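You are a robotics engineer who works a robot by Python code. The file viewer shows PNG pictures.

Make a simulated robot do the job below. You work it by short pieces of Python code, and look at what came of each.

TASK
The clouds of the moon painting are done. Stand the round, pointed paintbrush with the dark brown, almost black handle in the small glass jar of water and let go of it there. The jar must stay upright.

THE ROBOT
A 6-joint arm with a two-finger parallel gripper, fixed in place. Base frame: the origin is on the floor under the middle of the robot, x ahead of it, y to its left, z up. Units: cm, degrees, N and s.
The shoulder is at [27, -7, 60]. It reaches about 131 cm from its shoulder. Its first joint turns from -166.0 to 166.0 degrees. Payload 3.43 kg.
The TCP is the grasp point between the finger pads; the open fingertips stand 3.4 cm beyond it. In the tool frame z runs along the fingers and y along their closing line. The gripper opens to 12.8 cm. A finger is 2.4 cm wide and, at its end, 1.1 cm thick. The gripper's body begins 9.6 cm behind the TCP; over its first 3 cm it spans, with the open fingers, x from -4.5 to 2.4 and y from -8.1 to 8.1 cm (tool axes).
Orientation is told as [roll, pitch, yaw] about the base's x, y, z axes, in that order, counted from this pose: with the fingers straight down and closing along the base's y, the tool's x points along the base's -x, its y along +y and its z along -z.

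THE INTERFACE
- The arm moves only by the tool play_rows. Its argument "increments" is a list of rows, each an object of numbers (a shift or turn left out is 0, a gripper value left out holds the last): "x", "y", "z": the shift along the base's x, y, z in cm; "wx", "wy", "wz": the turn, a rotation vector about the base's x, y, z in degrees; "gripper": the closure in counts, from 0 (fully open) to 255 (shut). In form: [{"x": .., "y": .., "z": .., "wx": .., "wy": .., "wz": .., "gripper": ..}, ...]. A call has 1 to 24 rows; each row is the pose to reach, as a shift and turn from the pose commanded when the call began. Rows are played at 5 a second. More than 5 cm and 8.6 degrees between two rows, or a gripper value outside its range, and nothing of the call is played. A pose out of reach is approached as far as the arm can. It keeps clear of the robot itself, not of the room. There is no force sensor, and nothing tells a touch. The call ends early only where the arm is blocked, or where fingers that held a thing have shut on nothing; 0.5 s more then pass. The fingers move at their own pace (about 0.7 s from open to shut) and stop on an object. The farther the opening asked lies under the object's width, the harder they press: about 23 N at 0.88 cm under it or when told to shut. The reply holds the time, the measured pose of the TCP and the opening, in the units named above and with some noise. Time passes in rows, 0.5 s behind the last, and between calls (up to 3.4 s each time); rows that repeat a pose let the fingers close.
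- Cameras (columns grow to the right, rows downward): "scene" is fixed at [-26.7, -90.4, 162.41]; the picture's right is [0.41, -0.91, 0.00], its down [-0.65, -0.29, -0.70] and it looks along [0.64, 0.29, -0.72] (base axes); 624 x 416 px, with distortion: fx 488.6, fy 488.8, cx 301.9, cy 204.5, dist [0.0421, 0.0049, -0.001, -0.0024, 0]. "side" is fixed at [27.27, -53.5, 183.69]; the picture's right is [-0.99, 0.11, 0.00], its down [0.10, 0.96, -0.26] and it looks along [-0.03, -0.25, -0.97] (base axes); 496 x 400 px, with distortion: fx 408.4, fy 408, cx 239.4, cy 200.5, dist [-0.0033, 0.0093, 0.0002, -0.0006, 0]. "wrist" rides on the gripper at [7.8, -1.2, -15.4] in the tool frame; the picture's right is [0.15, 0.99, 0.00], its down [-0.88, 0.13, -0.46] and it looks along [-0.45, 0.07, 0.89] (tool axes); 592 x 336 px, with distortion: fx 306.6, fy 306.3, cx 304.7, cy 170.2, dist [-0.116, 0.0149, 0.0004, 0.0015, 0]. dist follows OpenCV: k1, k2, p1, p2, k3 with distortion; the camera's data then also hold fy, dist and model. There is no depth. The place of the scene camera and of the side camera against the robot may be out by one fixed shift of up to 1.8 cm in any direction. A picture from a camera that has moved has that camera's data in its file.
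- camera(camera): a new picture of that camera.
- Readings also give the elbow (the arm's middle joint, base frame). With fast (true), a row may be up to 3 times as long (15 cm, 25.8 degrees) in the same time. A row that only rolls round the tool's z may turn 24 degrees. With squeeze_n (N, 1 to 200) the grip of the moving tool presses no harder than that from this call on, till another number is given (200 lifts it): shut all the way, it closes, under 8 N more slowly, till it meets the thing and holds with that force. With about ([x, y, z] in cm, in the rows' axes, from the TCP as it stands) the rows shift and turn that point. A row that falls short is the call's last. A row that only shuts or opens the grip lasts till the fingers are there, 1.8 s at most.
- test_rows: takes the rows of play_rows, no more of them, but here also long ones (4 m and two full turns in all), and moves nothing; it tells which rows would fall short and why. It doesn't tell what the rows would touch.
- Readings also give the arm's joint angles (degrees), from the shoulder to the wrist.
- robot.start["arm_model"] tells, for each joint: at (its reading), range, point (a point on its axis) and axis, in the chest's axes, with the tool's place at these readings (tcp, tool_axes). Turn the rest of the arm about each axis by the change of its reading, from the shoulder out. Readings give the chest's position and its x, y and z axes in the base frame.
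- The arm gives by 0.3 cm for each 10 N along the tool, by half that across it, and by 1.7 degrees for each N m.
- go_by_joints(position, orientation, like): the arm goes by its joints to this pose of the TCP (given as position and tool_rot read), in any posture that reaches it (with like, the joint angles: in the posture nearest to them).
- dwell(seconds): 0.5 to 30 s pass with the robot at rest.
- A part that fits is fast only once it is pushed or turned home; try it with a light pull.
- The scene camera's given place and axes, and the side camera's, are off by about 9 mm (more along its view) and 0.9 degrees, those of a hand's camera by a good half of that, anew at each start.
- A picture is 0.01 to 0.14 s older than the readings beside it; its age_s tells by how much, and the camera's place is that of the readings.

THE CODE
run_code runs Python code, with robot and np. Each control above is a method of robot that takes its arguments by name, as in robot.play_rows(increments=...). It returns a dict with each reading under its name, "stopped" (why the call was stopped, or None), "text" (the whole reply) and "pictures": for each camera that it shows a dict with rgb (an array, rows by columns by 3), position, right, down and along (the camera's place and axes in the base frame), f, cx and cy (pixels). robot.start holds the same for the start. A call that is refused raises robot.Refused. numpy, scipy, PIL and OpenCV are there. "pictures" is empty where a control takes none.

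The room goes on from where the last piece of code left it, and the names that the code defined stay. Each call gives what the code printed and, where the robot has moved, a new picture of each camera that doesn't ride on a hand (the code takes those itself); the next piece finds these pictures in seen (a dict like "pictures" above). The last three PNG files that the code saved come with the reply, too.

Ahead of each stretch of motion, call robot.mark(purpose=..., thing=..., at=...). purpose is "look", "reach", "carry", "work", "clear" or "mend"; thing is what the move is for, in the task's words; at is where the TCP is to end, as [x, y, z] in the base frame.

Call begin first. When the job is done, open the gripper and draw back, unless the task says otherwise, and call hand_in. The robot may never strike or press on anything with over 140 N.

Request:
begin()

```text
The code runs in /workdir/runs/start0.
time_s: 0.0
position: [-11.9, -56.55, 105.61]
tool_rot: [-0.1, 0.0, 0.1]
width: 12.81
joint angles: [128.4, 12.4, 0.0, 63.7, 0.1, 103.8, -128.4]
elbow: [16.71, -20.15, 114.93]
chest position: [27.02, -0.08, 59.88]
chest axes: [[1.0, 0.0002, -0.0007], [-0.0002, 1.0, 0.0021], [0.0007, -0.0021, 1.0]]
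at 0 s; pictures: scene, side
```

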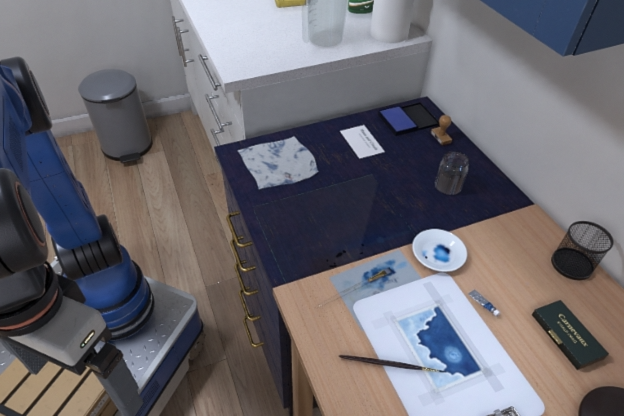

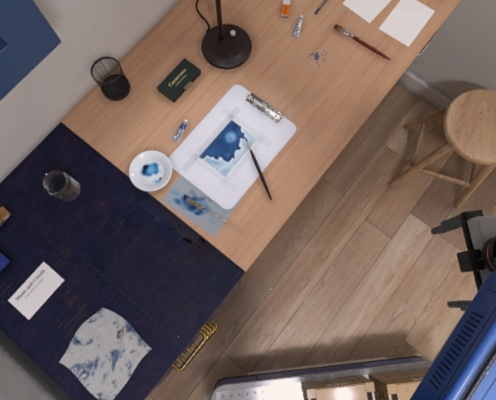

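```python
import numpy as np, cv2
from PIL import Image
print({k:(v if k not in('pictures',) else list(v)) for k,v in robot.start.items()})
P=robot.start['pictures']
for k,v in P.items(): print(k,{a:b for a,b in v.items() if a!='rgb'})
def save(img,name,box=None,s=3):
    im=Image.fromarray(np.asarray(img).astype(np.uint8))
    if box: im=im.crop(box)
    im=im.resize((int(im.width*s),int(im.height*s)),Image.LANCZOS); im.save(name)
save(P['scene']['rgb'],'a.png',None,2.5)
save(P['side']['rgb'],'b.png',None,3)
w=robot.camera(camera='wrist')
print({a:b for a,b in w['pictures']['wrist'].items() if a!='rgb'})
save(w['pictures']['wrist']['rgb'],'c.png',None,2)
```

```text
{'stopped': None, 'text': 'time_s: 0.0\nposition: [-11.9, -56.55, 105.61]\ntool_rot: [-0.1, 0.0, 0.1]\nwidth: 12.81\njoint angles: [128.4, 12.4, 0.0, 63.7, 0.1, 103.8, -128.4]\nelbow: [16.71, -20.15, 114.93]\nchest position: [27.02, -0.08, 59.88]\nchest axes: [[1.0, 0.0002, -0.0007], [-0.0002, 1.0, 0.0021], [0.0007, -0.0021, 1.0]]', 'time_s': 0.0, 'position': [-11.9, -56.55, 105.61], 'tool_rot': [-0.1, 0.0, 0.1], 'width': 12.81, 'joint angles': [128.4, 12.4, 0.0, 63.7, 0.1, 103.8, -128.4], 'elbow': [16.71, -20.15, 114.93], 'chest position': [27.02, -0.08, 59.88], 'chest axes': [[1.0, 0.0002, -0.0007], [-0.0002, 1.0, 0.0021], [0.0007, -0.0021, 1.0]], 'pictures': ['scene', 'wrist', 'side'], 'arm_model': {'at': [128.36, 12.36, 0.0, 63.72, 0.13, 103.79, -128.39], 'range': [[-164.0, 164.0], [-84.0, 118.0], [0.0, 0.0], [2.0, 147.0], [-164.0, 164.0], [-115.0, 115.0], [-172.0, 172.0]], 'point': [[-0.03, -6.91, -16.35], [-0.04, -6.88, 0.15], [-2.33, -9.73, 16.93], [-10.41, -19.81, 55.12], [-19.14, -30.82, 63.25], [-39.12, -56.04, 71.26], [-39.11, -56.08, 64.26]], 'axis': [[0.0007, -0.0021, -1.0], [0.7841, -0.6206, 0.0018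], [0.0, 0.0, 0.0], [0.7841, -0.6206, 0.0018], [-0.6026, -0.7606, 0.2417], [0.7844, -0.6202, 0.004], [0.001, -0.0051, -1.0]], 'slides': [False, False, False, False, False, False, False], 'tcp': [-39.09, -56.17, 46.16], 'tool_axes': [[-1.0, -0.001, -0.001], [-0.001, 1.0, -0.0051], [0.001, -0.0051, -1.0]]}}
scene {'position': array([-26.7 , -90.4 , 162.41]), 'right': array([ 0.4113, -0.9115,  0.    ]), 'down': array([-0.6532, -0.2947, -0.6975]), 'along': array([ 0.6357,  0.2869, -0.7166]), 'f': 488.6, 'cx': 301.9, 'cy': 204.5, 'fy': 488.8, 'dist': array([ 0.0421,  0.0049, -0.001 , -0.0024,  0.    ]), 'model': 'radial', 'age_s': 0.076}
wrist {'position': array([-19.67, -57.84, 121.16]), 'right': array([-1.470e-01,  9.891e-01, -2.000e-04]), 'down': array([0.8805, 0.131 , 0.4556]), 'along': array([ 0.4507,  0.0669, -0.8901]), 'f': 306.6, 'cx': 304.7, 'cy': 170.2, 'fy': 306.3, 'dist': array([-0.116 ,  0.0149,  0.0004,  0.0015,  0.    ]), 'model': 'radial', 'age_s': 0.051}
side {'position': array([ 27.27, -53.5 , 183.69]), 'right': array([-0.9945,  0.1051,  0.    ]), 'down': array([ 0.1016,  0.9616, -0.2551]), 'along': array([-0.0268, -0.2537, -0.9669]), 'f': 408.4, 'cx': 239.4, 'cy': 200.5, 'fy': 408.0, 'dist': array([-0.0033,  0.0093,  0.0002, -0.0006,  0.    ]), 'model': 'radial', 'age_s': 0.103}
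{'position': array([-19.67, -57.84, 121.16]), 'right': array([-1.470e-01,  9.891e-01, -2.000e-04]), 'down': array([0.8805, 0.131 , 0.4556]), 'along': array([ 0.4507,  0.0669, -0.8901]), 'f': 306.6, 'cx': 304.7, 'cy': 170.2, 'fy': 306.3, 'dist': array([-0.116 ,  0.0149,  0.0004,  0.0015,  0.    ]), 'model': 'radial', 'age_s': 0.051}
at 0 s; pictures: a.png, b.png, c.png
```

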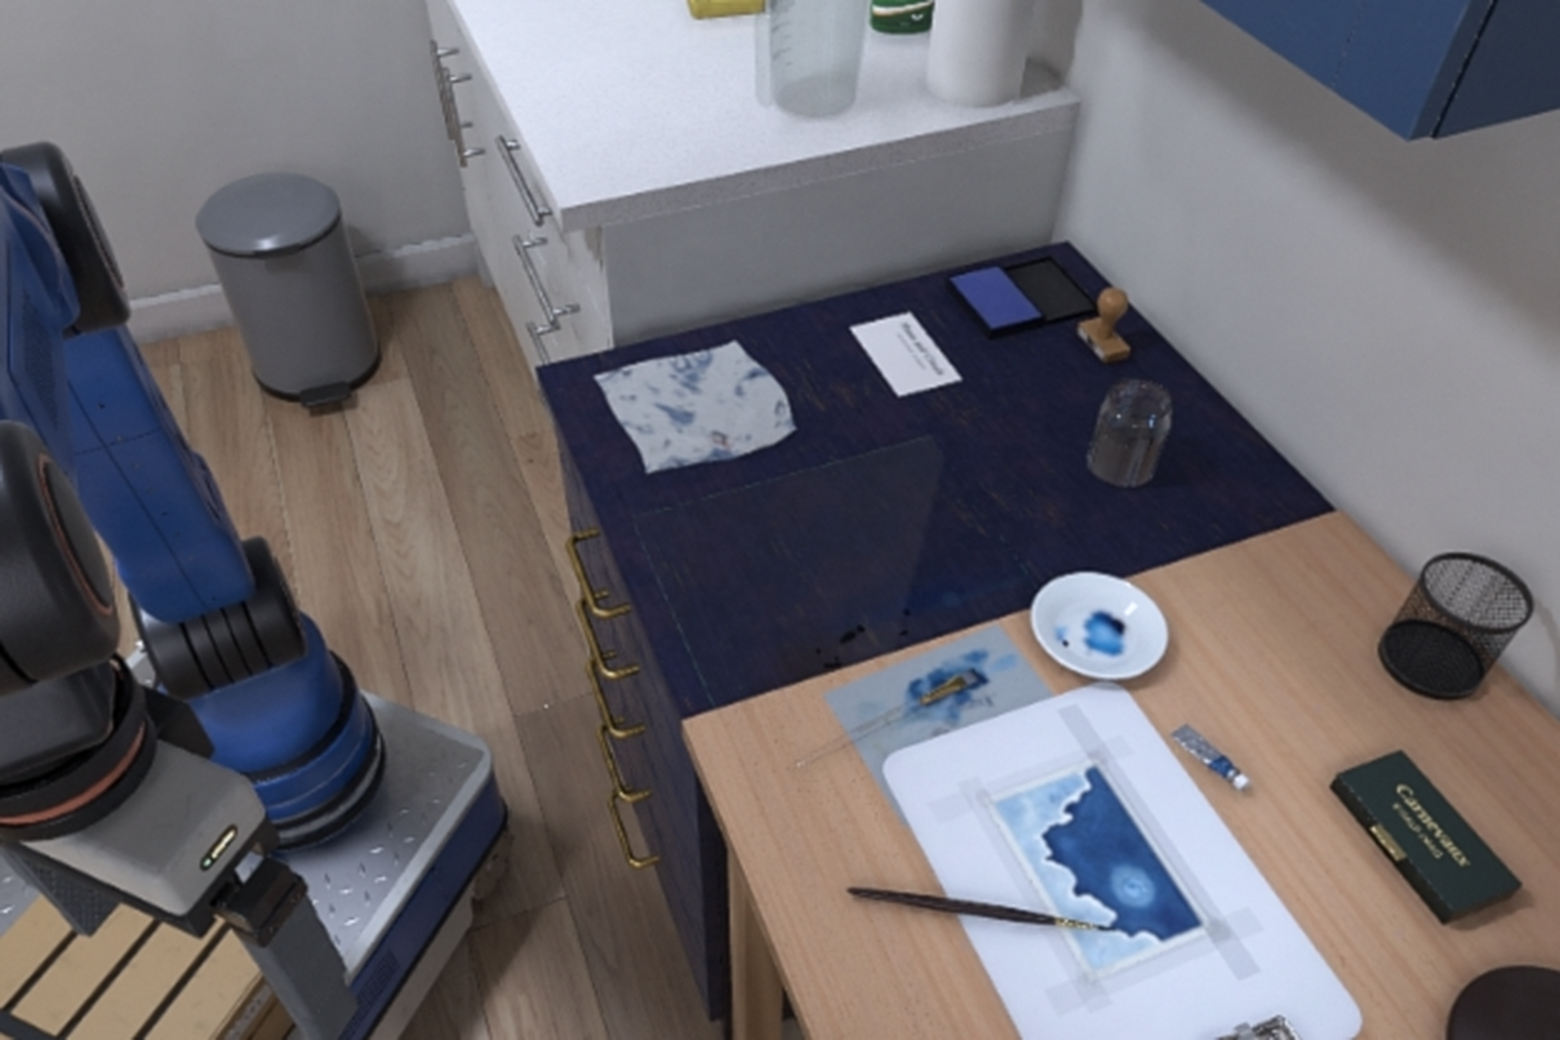

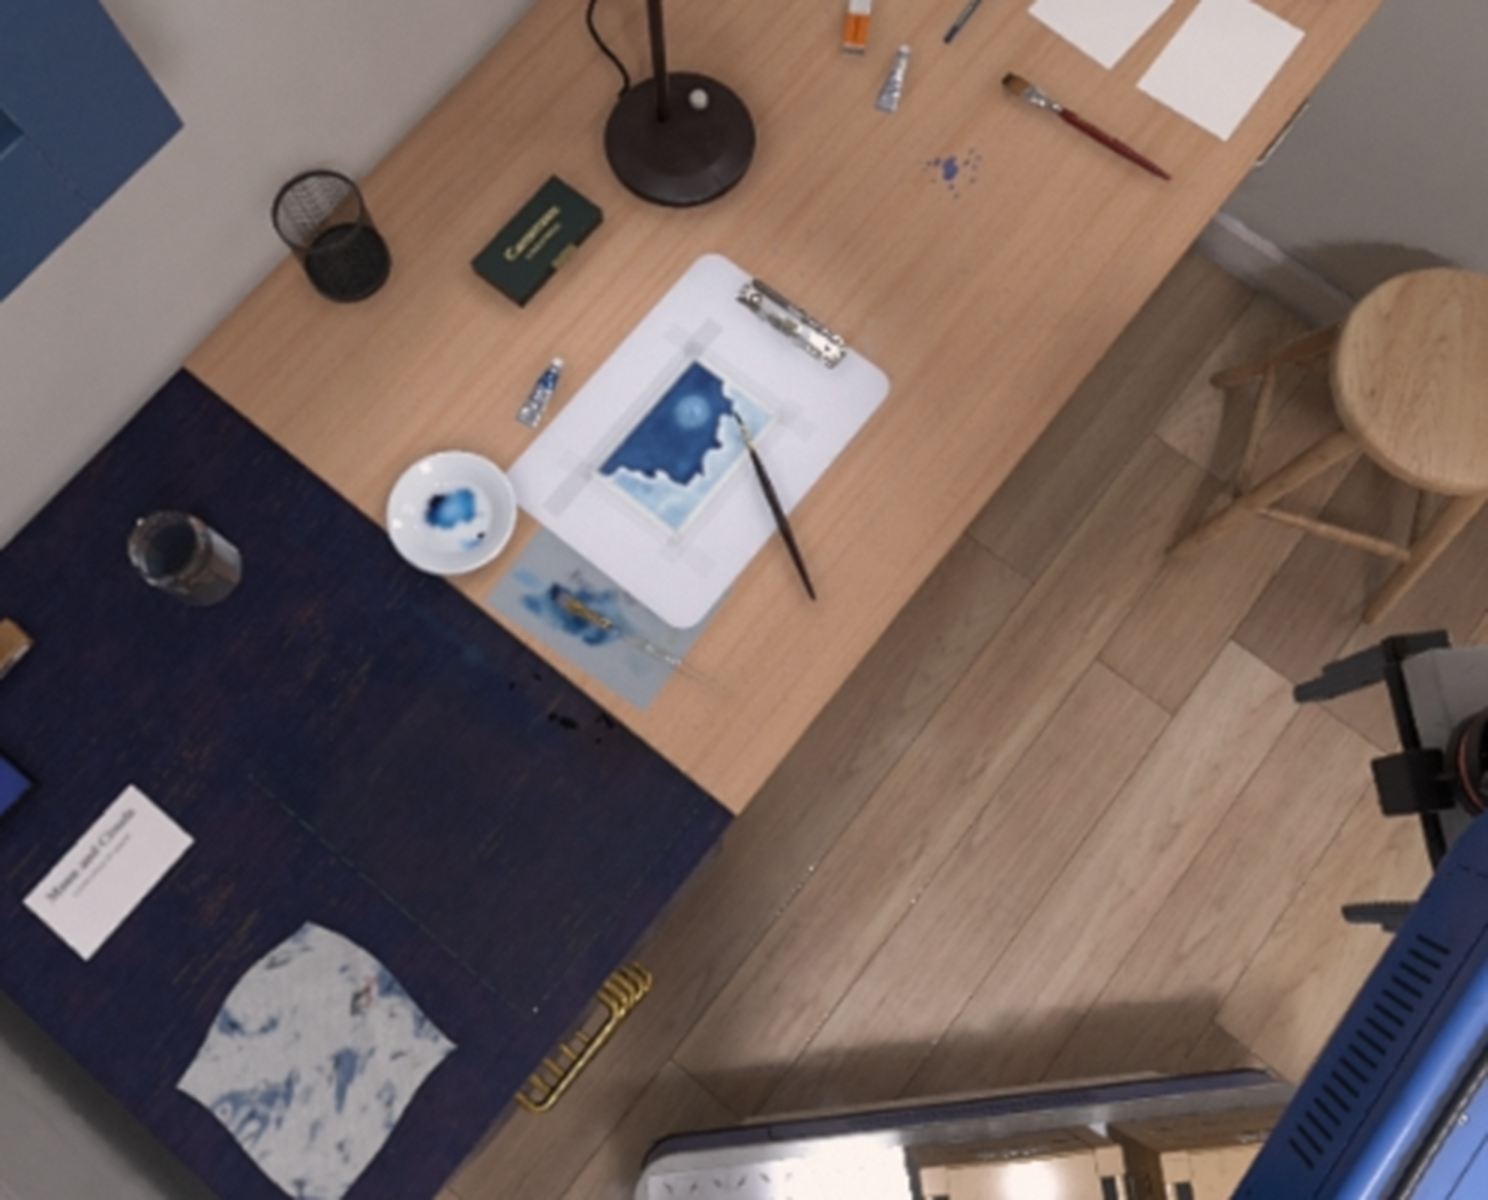

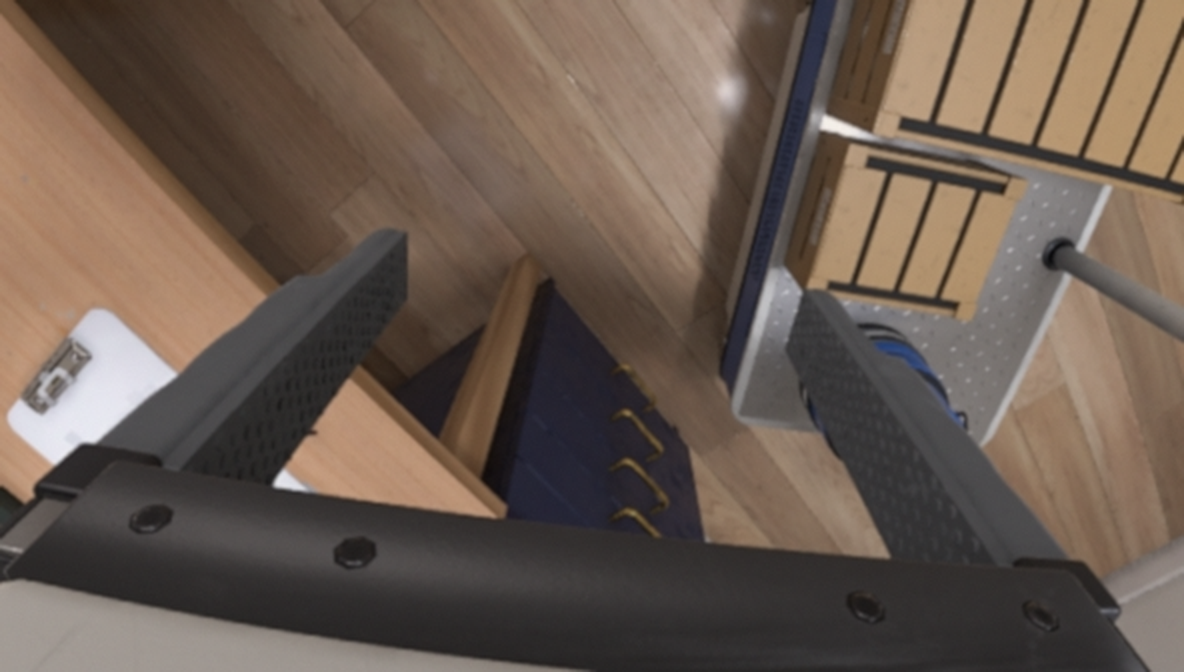

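```python
def ray(c,u,v):
    K=np.array([[c['f'],0,c['cx']],[0,c.get('fy',c['f']),c['cy']],[0,0,1.]])
    p=cv2.undistortPoints(np.array([[[u,v]]],float),K,np.array(c['dist'],float))[0,0]
    d=p[0]*np.array(c['right'])+p[1]*np.array(c['down'])+np.array(c['along'])
    return np.array(c['position'],float),d/np.linalg.norm(d)
def proj(c,X):
    K=np.array([[c['f'],0,c['cx']],[0,c.get('fy',c['f']),c['cy']],[0,0,1.]])
    R=np.array([c['right'],c['down'],c['along']])
    X=np.atleast_2d(np.array(X,float))
    Y=(X-np.array(c['position']))@R.T
    return cv2.projectPoints(Y,np.zeros(3),np.zeros(3),K,np.array(c['dist'],float))[0][:,0]
def tri(*obs):
    A=np.zeros((3,3));b=np.zeros(3);rs=[]
    for c,u,v in obs:
        o,d=ray(c,u,v);M=np.eye(3)-np.outer(d,d);A+=M;b+=M@o;rs.append((o,M))
    X=np.linalg.solve(A,b)
    return X.round(2),[round(float(np.linalg.norm(M@(X-o))),2) for o,M in rs]
def onz(c,u,v,z):
    o,d=ray(c,u,v);return (o+d*(z-o[2])/d[2]).round(2)
from PIL import ImageDraw
def zoom(img,name,box,s=8,step=10,gamma=1,pts=()):
    a=np.asarray(img).astype(float)
    a=(255*(a/255)**gamma).astype(np.uint8)
    im=Image.fromarray(a).crop(box)
    im=im.resize((im.width*s,im.height*s),Image.BICUBIC)
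    d=ImageDraw.Draw(im)
    for x in range(-(-box[0]//step)*step,box[2],step):
        X=(x-box[0]+.5)*s; d.line([X,0,X,8],fill=(255,255,0)); d.text((X+2,8),str(x),fill=(255,255,0))
    for y in range(-(-box[1]//step)*step,box[3],step):
        Y=(y-box[1]+.5)*s; d.line([0,Y,8,Y],fill=(255,255,0)); d.text((10,Y-4),str(y),fill=(255,255,0))
    for u,v in pts:
        X=(u-box[0]+.5)*s;Y=(v-box[1]+.5)*s; d.ellipse([X-1.5,Y-1.5,X+1.5,Y+1.5],fill=(255,0,0))
    im.save(name); return im
S,D=P['scene'],P['side']
zoom(S['rgb'],'a.png',(330,330,460,400),10)
zoom(D['rgb'],'b.png',(220,120,300,210),10)
i1=zoom(S['rgb'],'c.png',(425,140,485,205),12,gamma=.6)
i2=zoom(D['rgb'],'c.png',(30,155,95,220),12,gamma=.6)
im=Image.new('RGB',(i1.width+i2.width,i1.height));im.paste(i1,(0,0));im.paste(i2,(i1.width,0));im.save('c.png')
```

```text
at 0 s; pictures: a.png, b.png, c.png
```

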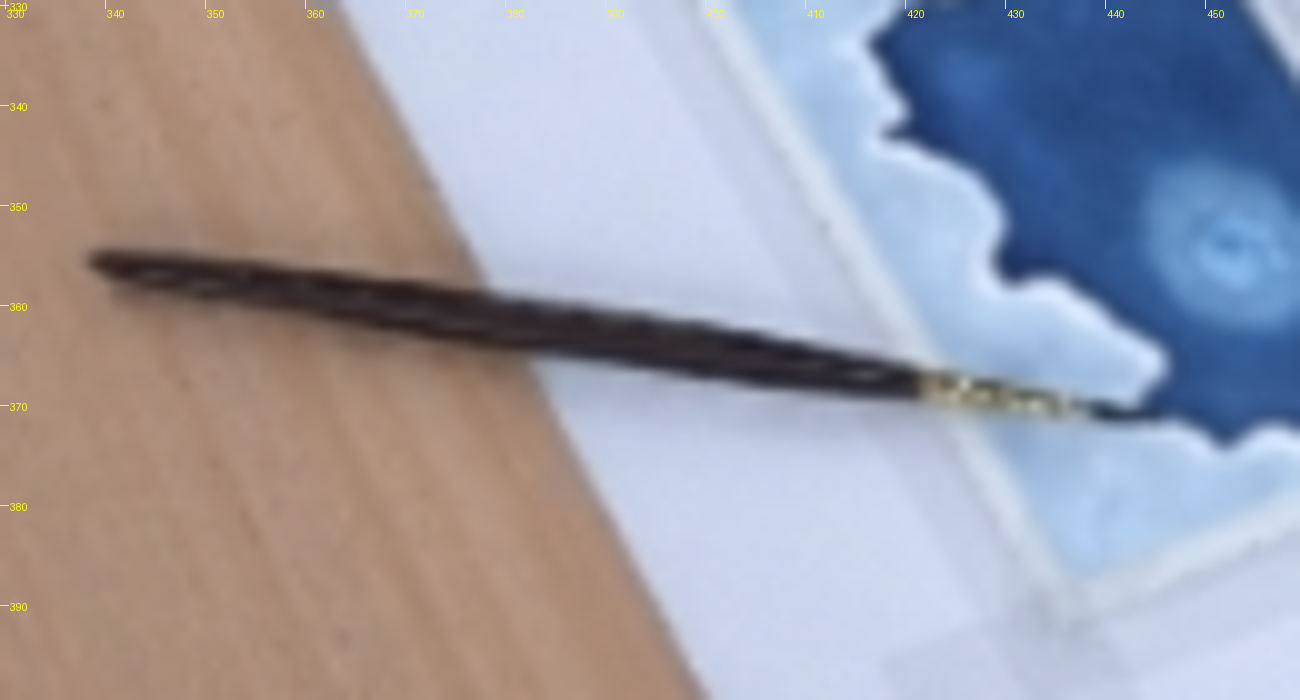

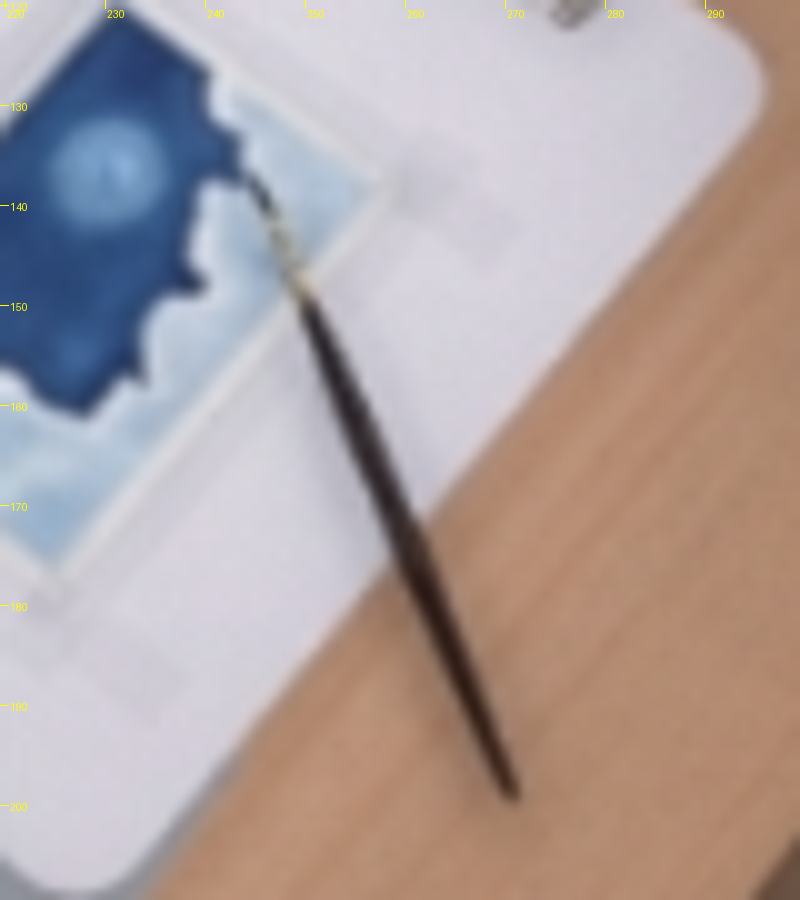

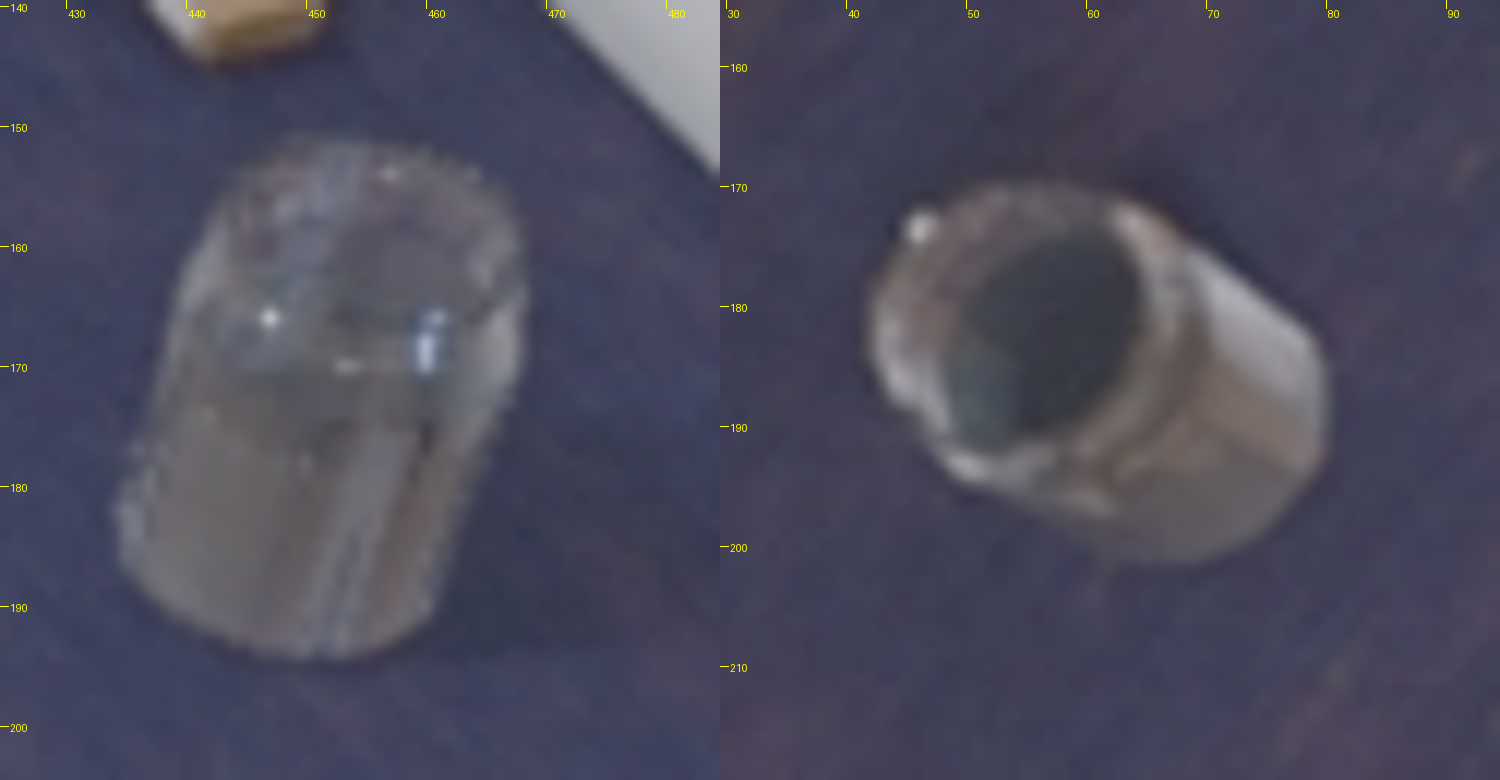

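```python
def sc(u,v): return (S,u/2.5-.5,v/2.5-.5)
def sd(u,v): return (D,u/3-.5,v/3-.5)
W0=P['wrist']
print('end',tri((S,338.5,355.5),(D,271,199.5)))
print('end3',tri((S,338.5,355.5),(D,271,199.5),(W0,158.5,216)))
print('ferrule start',tri((S,421.5,368),(D,250,149.5)))
print('ferrule end',tri((S,438.5,370.3),(D,246.3,141)))
print('tip',tri((S,447,371.3),(D,244,136.5)))
print('moon',tri((S,452.5,354),(D,230.3,136.7)))
print('pic corner',tri((S,436.5,390),(D,257.5,138.5)))
print('jar top',tri((S,455,160.5),(D,53.5,181)))
print('jar bottom',tri((S,448,184),(D,67.5,189)))
print('desk corner',tri(sc(683,720),sd(737,815)), tri(sc(683,720),sd(737,815),(W0,252,257)))
print('desk back corner',tri(sc(1335,511),sd(184,367)))
print('card',tri(sc(962,379),sd(132,785)),tri(sc(898,397),sd(194,841)),tri(sc(850,326),sd(87,961)),tri(sc(910,312),sd(23,902)))
print('cupboard corner',tri(sc(1412,140),sd(183,125)))
print('mesh top',tri(sc(1476,592),sd(317,209)))
print('stamp')
print(robot.start['arm_model'])
```

```text
end (array([ 15.54, -79.63,  78.91]), [0.86, 0.86])
end3 (array([ 15.64, -79.53,  77.76]), [0.74, 1.15, 0.5])
ferrule start (array([ 19.51, -94.15,  79.01]), [0.97, 0.97])
ferrule end (array([ 20.31, -96.91,  78.91]), [0.83, 0.83])
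tip (array([ 20.8 , -98.33,  78.84]), [0.83, 0.83])
moon (array([ 24.55, -98.58,  78.88]), [0.9, 0.9])
pic corner (array([ 17.05, -97.53,  78.21]), [0.92, 0.92])
jar top (array([ 69.42, -87.86,  86.75]), [0.96, 0.96])
jar bottom (array([ 68.9 , -87.88,  79.52]), [0.95, 0.95])
desk corner (array([ 24.34, -61.71,  78.15]), [0.88, 0.88]) (array([ 24.37, -61.68,  76.45]), [1.21, 1.0, 0.83])
desk back corner (array([  71.01, -107.83,   78.96]), [0.98, 0.98])
card (array([ 75.16, -69.51,  79.01]), [0.89, 0.89]) (array([ 70.03, -64.23,  78.64]), [0.97, 0.97]) (array([ 78.37, -55.44,  79.39]), [0.9, 0.9]) (array([ 83.72, -60.68,  79.34]), [0.95, 0.95])
cupboard corner (array([ 52.1 , -98.84, 124.71]), [0.48, 0.48])
mesh top (array([  55.73, -117.11,   87.92]), [0.96, 0.96])
stamp
{'at': [128.36, 12.36, 0.0, 63.72, 0.13, 103.79, -128.39], 'range': [[-164.0, 164.0], [-84.0, 118.0], [0.0, 0.0], [2.0, 147.0], [-164.0, 164.0], [-115.0, 115.0], [-172.0, 172.0]], 'point': [[-0.03, -6.91, -16.35], [-0.04, -6.88, 0.15], [-2.33, -9.73, 16.93], [-10.41, -19.81, 55.12], [-19.14, -30.82, 63.25], [-39.12, -56.04, 71.26], [-39.11, -56.08, 64.26]], 'axis': [[0.0007, -0.0021, -1.0], [0.7841, -0.6206, 0.0018], [0.0, 0.0, 0.0], [0.7841, -0.6206, 0.0018], [-0.6026, -0.7606, 0.2417], [0.7844, -0.6202, 0.004], [0.001, -0.0051, -1.0]], 'slides': [False, False, False, False, False, False, False], 'tcp': [-39.09, -56.17, 46.16], 'tool_axes': [[-1.0, -0.001, -0.001], [-0.001, 1.0, -0.0051], [0.001, -0.0051, -1.0]]}
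at 0 s; pictures: none, as the robot has not moved
```

```python
from scipy.spatial.transform import Rotation as Rot, Slerp
R0=np.diag([-1.,1,-1])
def Rof(rpy): return Rot.from_euler('xyz',rpy,degrees=True).as_matrix()@R0
def rpy_of(R): return Rot.from_matrix(R@R0).as_euler('xyz',degrees=True)
cmd={'p':np.array(robot.start['position'],float),'R':Rof([0,0,0]),'g':0}
def mkrows(poses):
    rows=[]
    for p,R,g in poses:
        d=np.array(p)-cmd['p']; w=Rot.from_matrix(R@cmd['R'].T).as_rotvec(degrees=True)
        rows.append(dict(x=float(d[0]),y=float(d[1]),z=float(d[2]),wx=float(w[0]),wy=float(w[1]),wz=float(w[2]),gripper=int(round(g))))
    return rows
def steps(poses):
    ps=[(cmd['p'],cmd['R'],0)]+list(poses)
    return max(np.linalg.norm(np.array(b[0])-a[0]) for a,b in zip(ps,ps[1:])),max(np.degrees(Rot.from_matrix(b[1]@a[1].T).magnitude()) for a,b in zip(ps,ps[1:]))
def play(poses,**k):
    r=robot.play_rows(increments=mkrows(poses),**k)
    cmd['p'],cmd['R'],cmd['g']=np.array(poses[-1][0],float),poses[-1][1],poses[-1][2]
    print(r['text'],'\nstopped:',r['stopped']); return r
def ease(n): 
    t=np.arange(1,n+1)/n; return t*t*(3-2*t)
def line(p,R,g,n,via=None):
    sl=Slerp([0,1],Rot.from_matrix([cmd['R'],R])); p=np.array(p,float); out=[]
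    c=(cmd['p']+p)/2 if via is None else np.array(via,float)
    for s in ease(n):
        out.append(((1-s)**2*cmd['p']+2*s*(1-s)*c+s*s*p,sl(min(s,1)).as_matrix(),cmd['g']+(g-cmd['g'])*s))
    return out
def snap(cam,n=4):
    rs=[robot.camera(camera=cam) for _ in range(n)]
    c=dict(rs[-1]['pictures'][cam]); c['rgb']=np.mean([r['pictures'][cam]['rgb'] for r in rs],0).round().astype(np.uint8)
    for k in('position','right','down','along'): c[k]=np.mean([r['pictures'][cam][k] for r in rs],0)
    for k,kk in(('position','tcp'),('tool_rot','rot'),('width','width')):
        if k in rs[0]: c[kk]=np.mean([r[k] for r in rs],0)
    return c
W0=snap('wrist');S0=snap('scene');D0=snap('side')
ps=line([12.5,-81,97],Rof([0,0,-74.5]),170,15,via=[1,-69.5,104])
print(steps(ps)); print(robot.test_rows(increments=mkrows(ps))['text'])
robot.mark(purpose='reach',thing='round, pointed paintbrush with the dark brown handle',at=[17.2,-85.4,81])
r=play(ps)
W1=snap('wrist'); print({a:b for a,b in W1.items() if a!='rgb'})
save(W1['rgb'],'a.png',None,2.5)
```

```text
(np.float64(3.554634206889977), np.float64(7.43896296296297))
every row is in reach
time_s: 4.2
position: [12.34, -80.85, 97.14]
tool_rot: [-0.1, 0.2, -74.6]
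width: 4.31
joint angles: [101.2, 24.4, 0.0, 56.3, -0.2, 99.3, -26.8]
elbow: [21.56, -34.0, 110.36]
joints allow a turn about the tool's z of: [200.0, -140.0]
chest position: [27.01, -0.2, 59.89]
chest axes: [[1.0, 0.0, -0.0009], [0.0, 1.0, 0.003], [0.0009, -0.003, 1.0]] 
stopped: None
{'position': array([  9.26, -73.87, 112.63]), 'right': array([ 0.9136,  0.4066, -0.0033]), 'down': array([ 0.3643, -0.8151,  0.4505]), 'along': array([ 0.1805, -0.4128, -0.8928]), 'f': 306.6, 'cx': 304.7, 'cy': 170.2, 'fy': 306.3, 'dist': array([-0.116 ,  0.0149,  0.0004,  0.0015,  0.    ]), 'model': 'radial', 'age_s': 0.043}
at 4 s; pictures: scene, side, a.png
```

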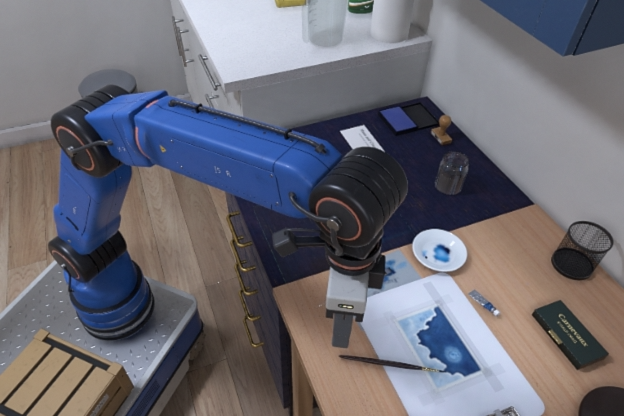

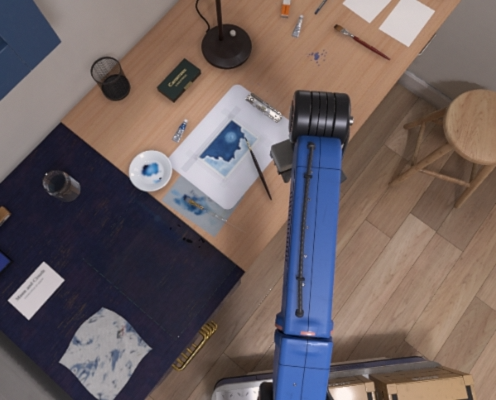

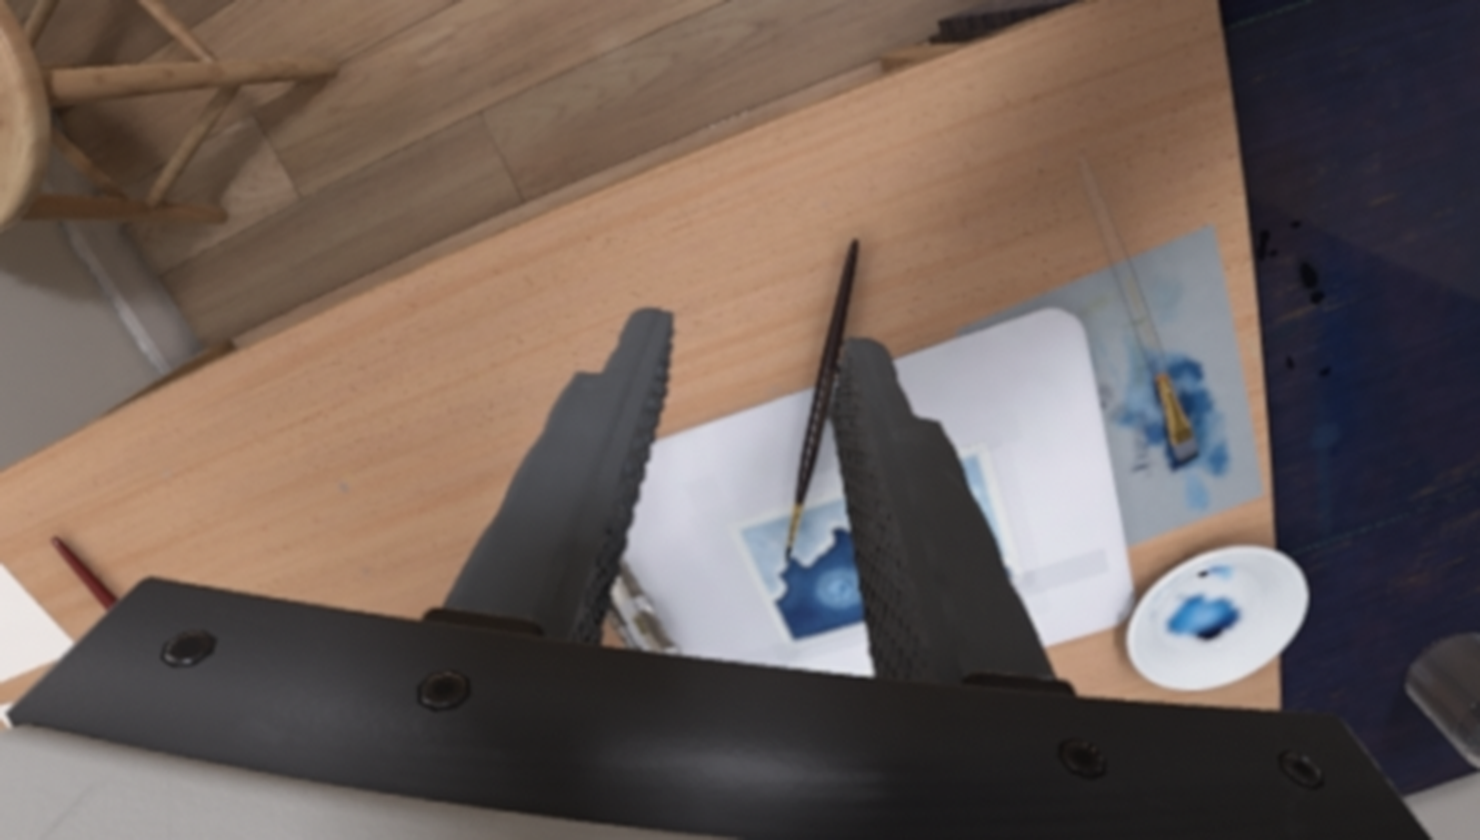

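```python
S1=snap('scene');D1=snap('side')
i1=zoom(W1['rgb'],'a.png',(230,85,380,265),6)
zoom(W0['rgb'],'b.png',(130,100,280,275),6)
zoom(S1['rgb'],'c.png',(310,260,400,375),8)
print(robot.camera(camera='wrist').keys())
def w1(u,v): return (W1,u/2.5-.5,v/2.5-.5)
print('end',tri(w1(856,239),(W0,158.5,216)),tri(w1(856,239),(S,338.5,355.5)),tri(w1(856,239),(D,271,199.5)))
print('fer',tri(w1(799,504),(S,421.5,368)),tri(w1(799,504),(D,250,149.5)))
print('red end',tri(w1(54,538),sd(1171,179)))
print('paper corner',tri(w1(1212,225),sd(643,711)),tri(w1(1212,225),sc(825,690)))
print('paper corner2',tri(w1(1263,495),sd(487,603)),tri(w1(1263,495),sc(999,625)))
```

```text
dict_keys(['stopped', 'text', 'taken', 'pictures'])
end (array([ 16.59, -79.79,  76.09]), [0.06, 0.06]) (array([ 15.9 , -79.11,  77.91]), [0.47, 0.47]) (array([ 15.98, -79.59,  80.06]), [0.5, 0.5])
fer (array([ 19.86, -93.46,  77.56]), [0.17, 0.17]) (array([ 20.14, -95.17,  76.43]), [0.91, 0.91])
red end (array([ -28.08, -124.41,   70.16]), [0.08, 0.08])
paper corner (array([ 31.9 , -72.04,  76.93]), [0.41, 0.41]) (array([ 26.64, -72.17,  85.03]), [0.02, 0.02])
paper corner2 (array([ 45.21, -83.34,  76.35]), [0.52, 0.52]) (array([ 43.16, -82.14,  78.82]), [0.41, 0.41])
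at 4 s; pictures: a.png, b.png, c.png
```

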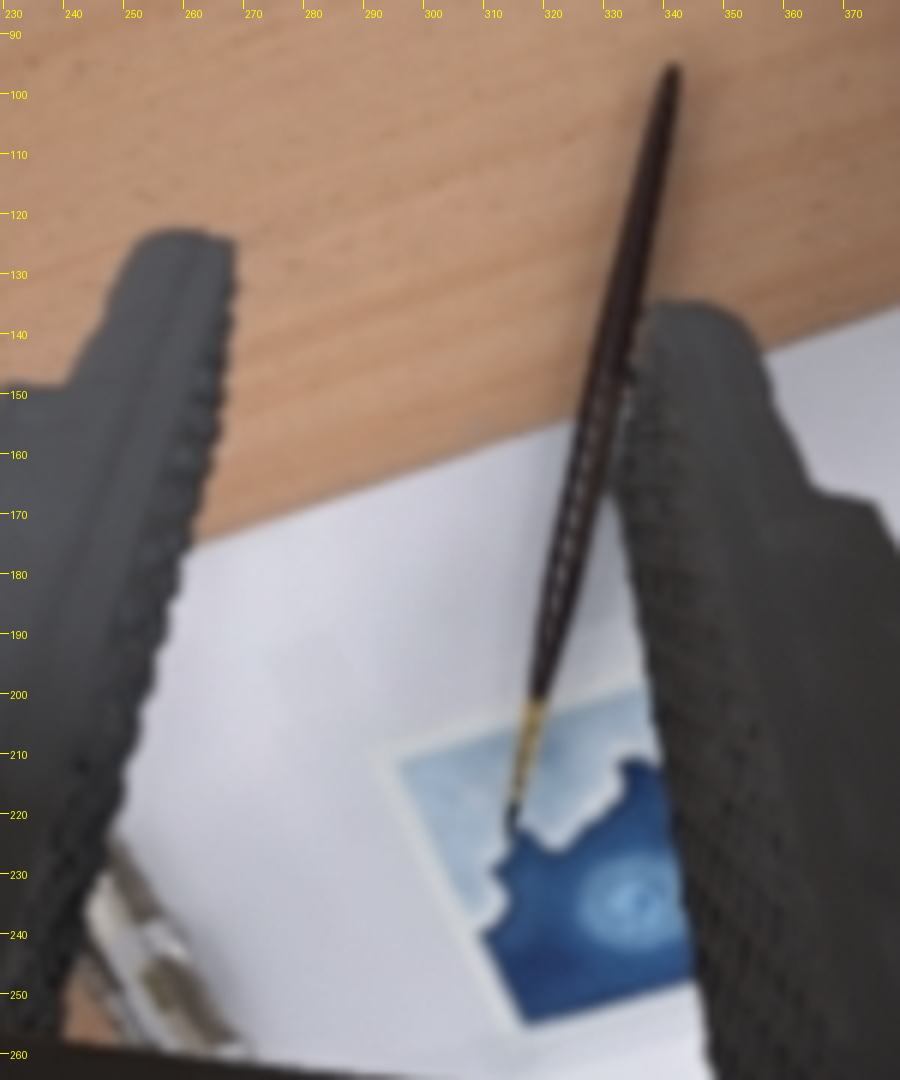

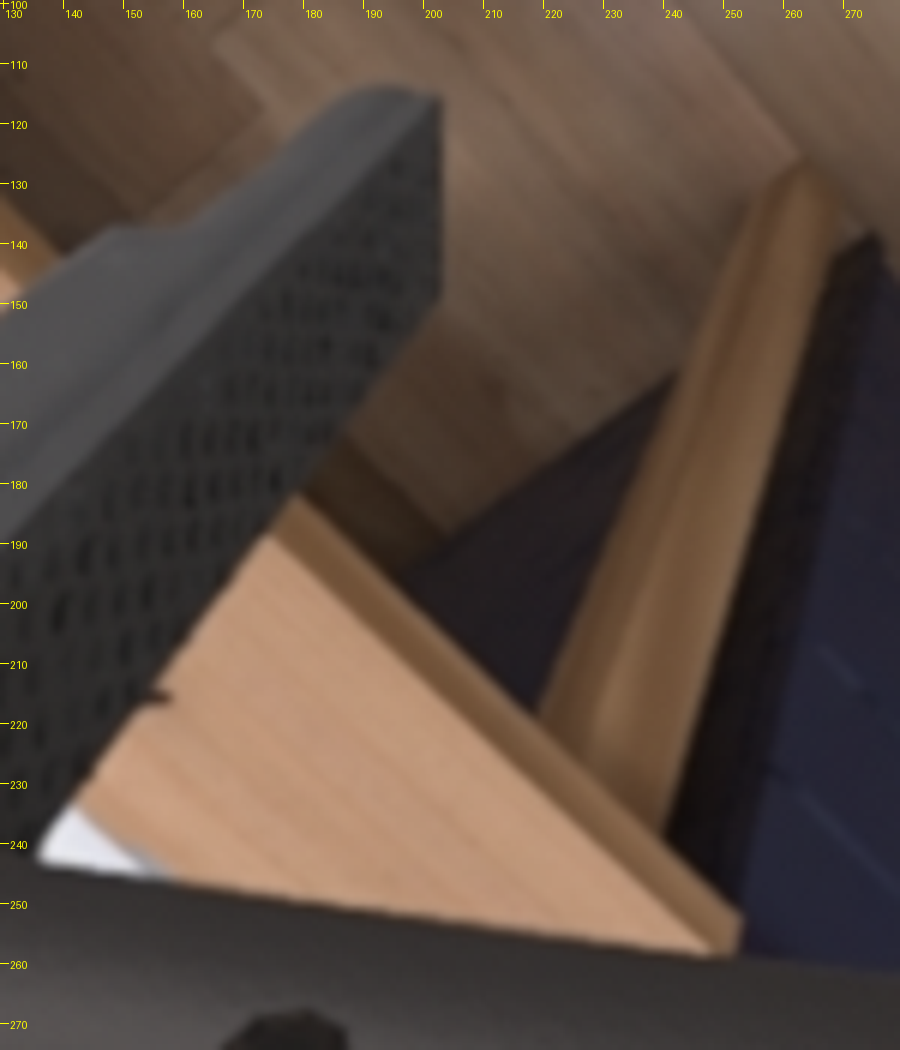

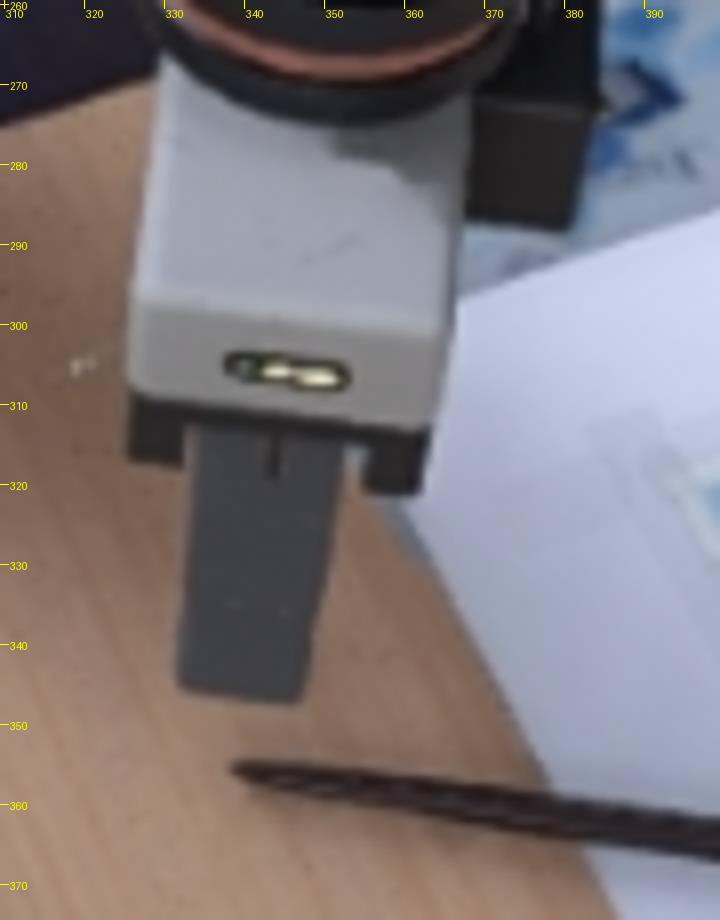

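```python
W0['tcp']=np.array(robot.start['position']);W0['Rt']=Rof(robot.start['tool_rot'])
W1['tcp']=np.array(r['position']);W1['Rt']=Rof(r['tool_rot'])
for W,w in((W0,12.81),(W1,4.31)):
    print(W['Rt'].T@(W['position']-W['tcp']), (np.array([W['right'],W['down'],W['along']])@W['Rt']).round(4))
    for sx in(1,-1):
        for sy in(-1,1):
            print(sx,sy,proj(W,W['tcp']+W['Rt']@[1.2*sx,w/2*sy,3.4]).round(1))
def tp(W,v): return W['tcp']+W['Rt']@np.array(v,float)
zoom(W0['rgb'],'a.png',(380,130,470,220),8,gamma=.7,pts=[proj(W0,tp(W0,[sx*1.2,6.4,3.4]))[0] for sx in(1,-1)])
zoom(D0['rgb'],'b.png',(420,200,496,320),8,gamma=.7,pts=[proj(D0,tp(W0,[sx*1.2,sy,3.4]))[0] for sx in(1,-1) for sy in(-7.5,-6.4,6.4,7.5)])
print([proj(S1,tp(W1,[sx*1.2,sy,3.4]))[0] for sx in(1,-1) for sy in(-3.25,)])
zoom(W1['rgb'],'c.png',(380,50,592,320),5)
```

```text
[  7.77223964  -1.30357475 -15.54774851] [[ 0.1453  0.9894 -0.0015]
 [-0.8807  0.1287 -0.4558]
 [-0.4508  0.0677  0.89  ]]
1 -1 [[211.3 116. ]]
1 1 [[403.6 142.6]]
-1 -1 [[210.8 149.7]]
-1 1 [[394.  173.9]]
[  7.60132297  -1.14281944 -15.46158959] [[ 0.1494  0.9888  0.0021]
 [-0.881   0.134  -0.4538]
 [-0.449   0.066   0.8911]]
1 -1 [[274.9 122.7]]
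1 1 [[340.7 132.2]]
-1 -1 [[271.1 156.3]]
-1 1 [[333.7 164.9]]
[array([338.8970194 , 347.26844506]), array([354.6424447 , 349.56784711])]
at 4 s; pictures: a.png, b.png, c.png
```

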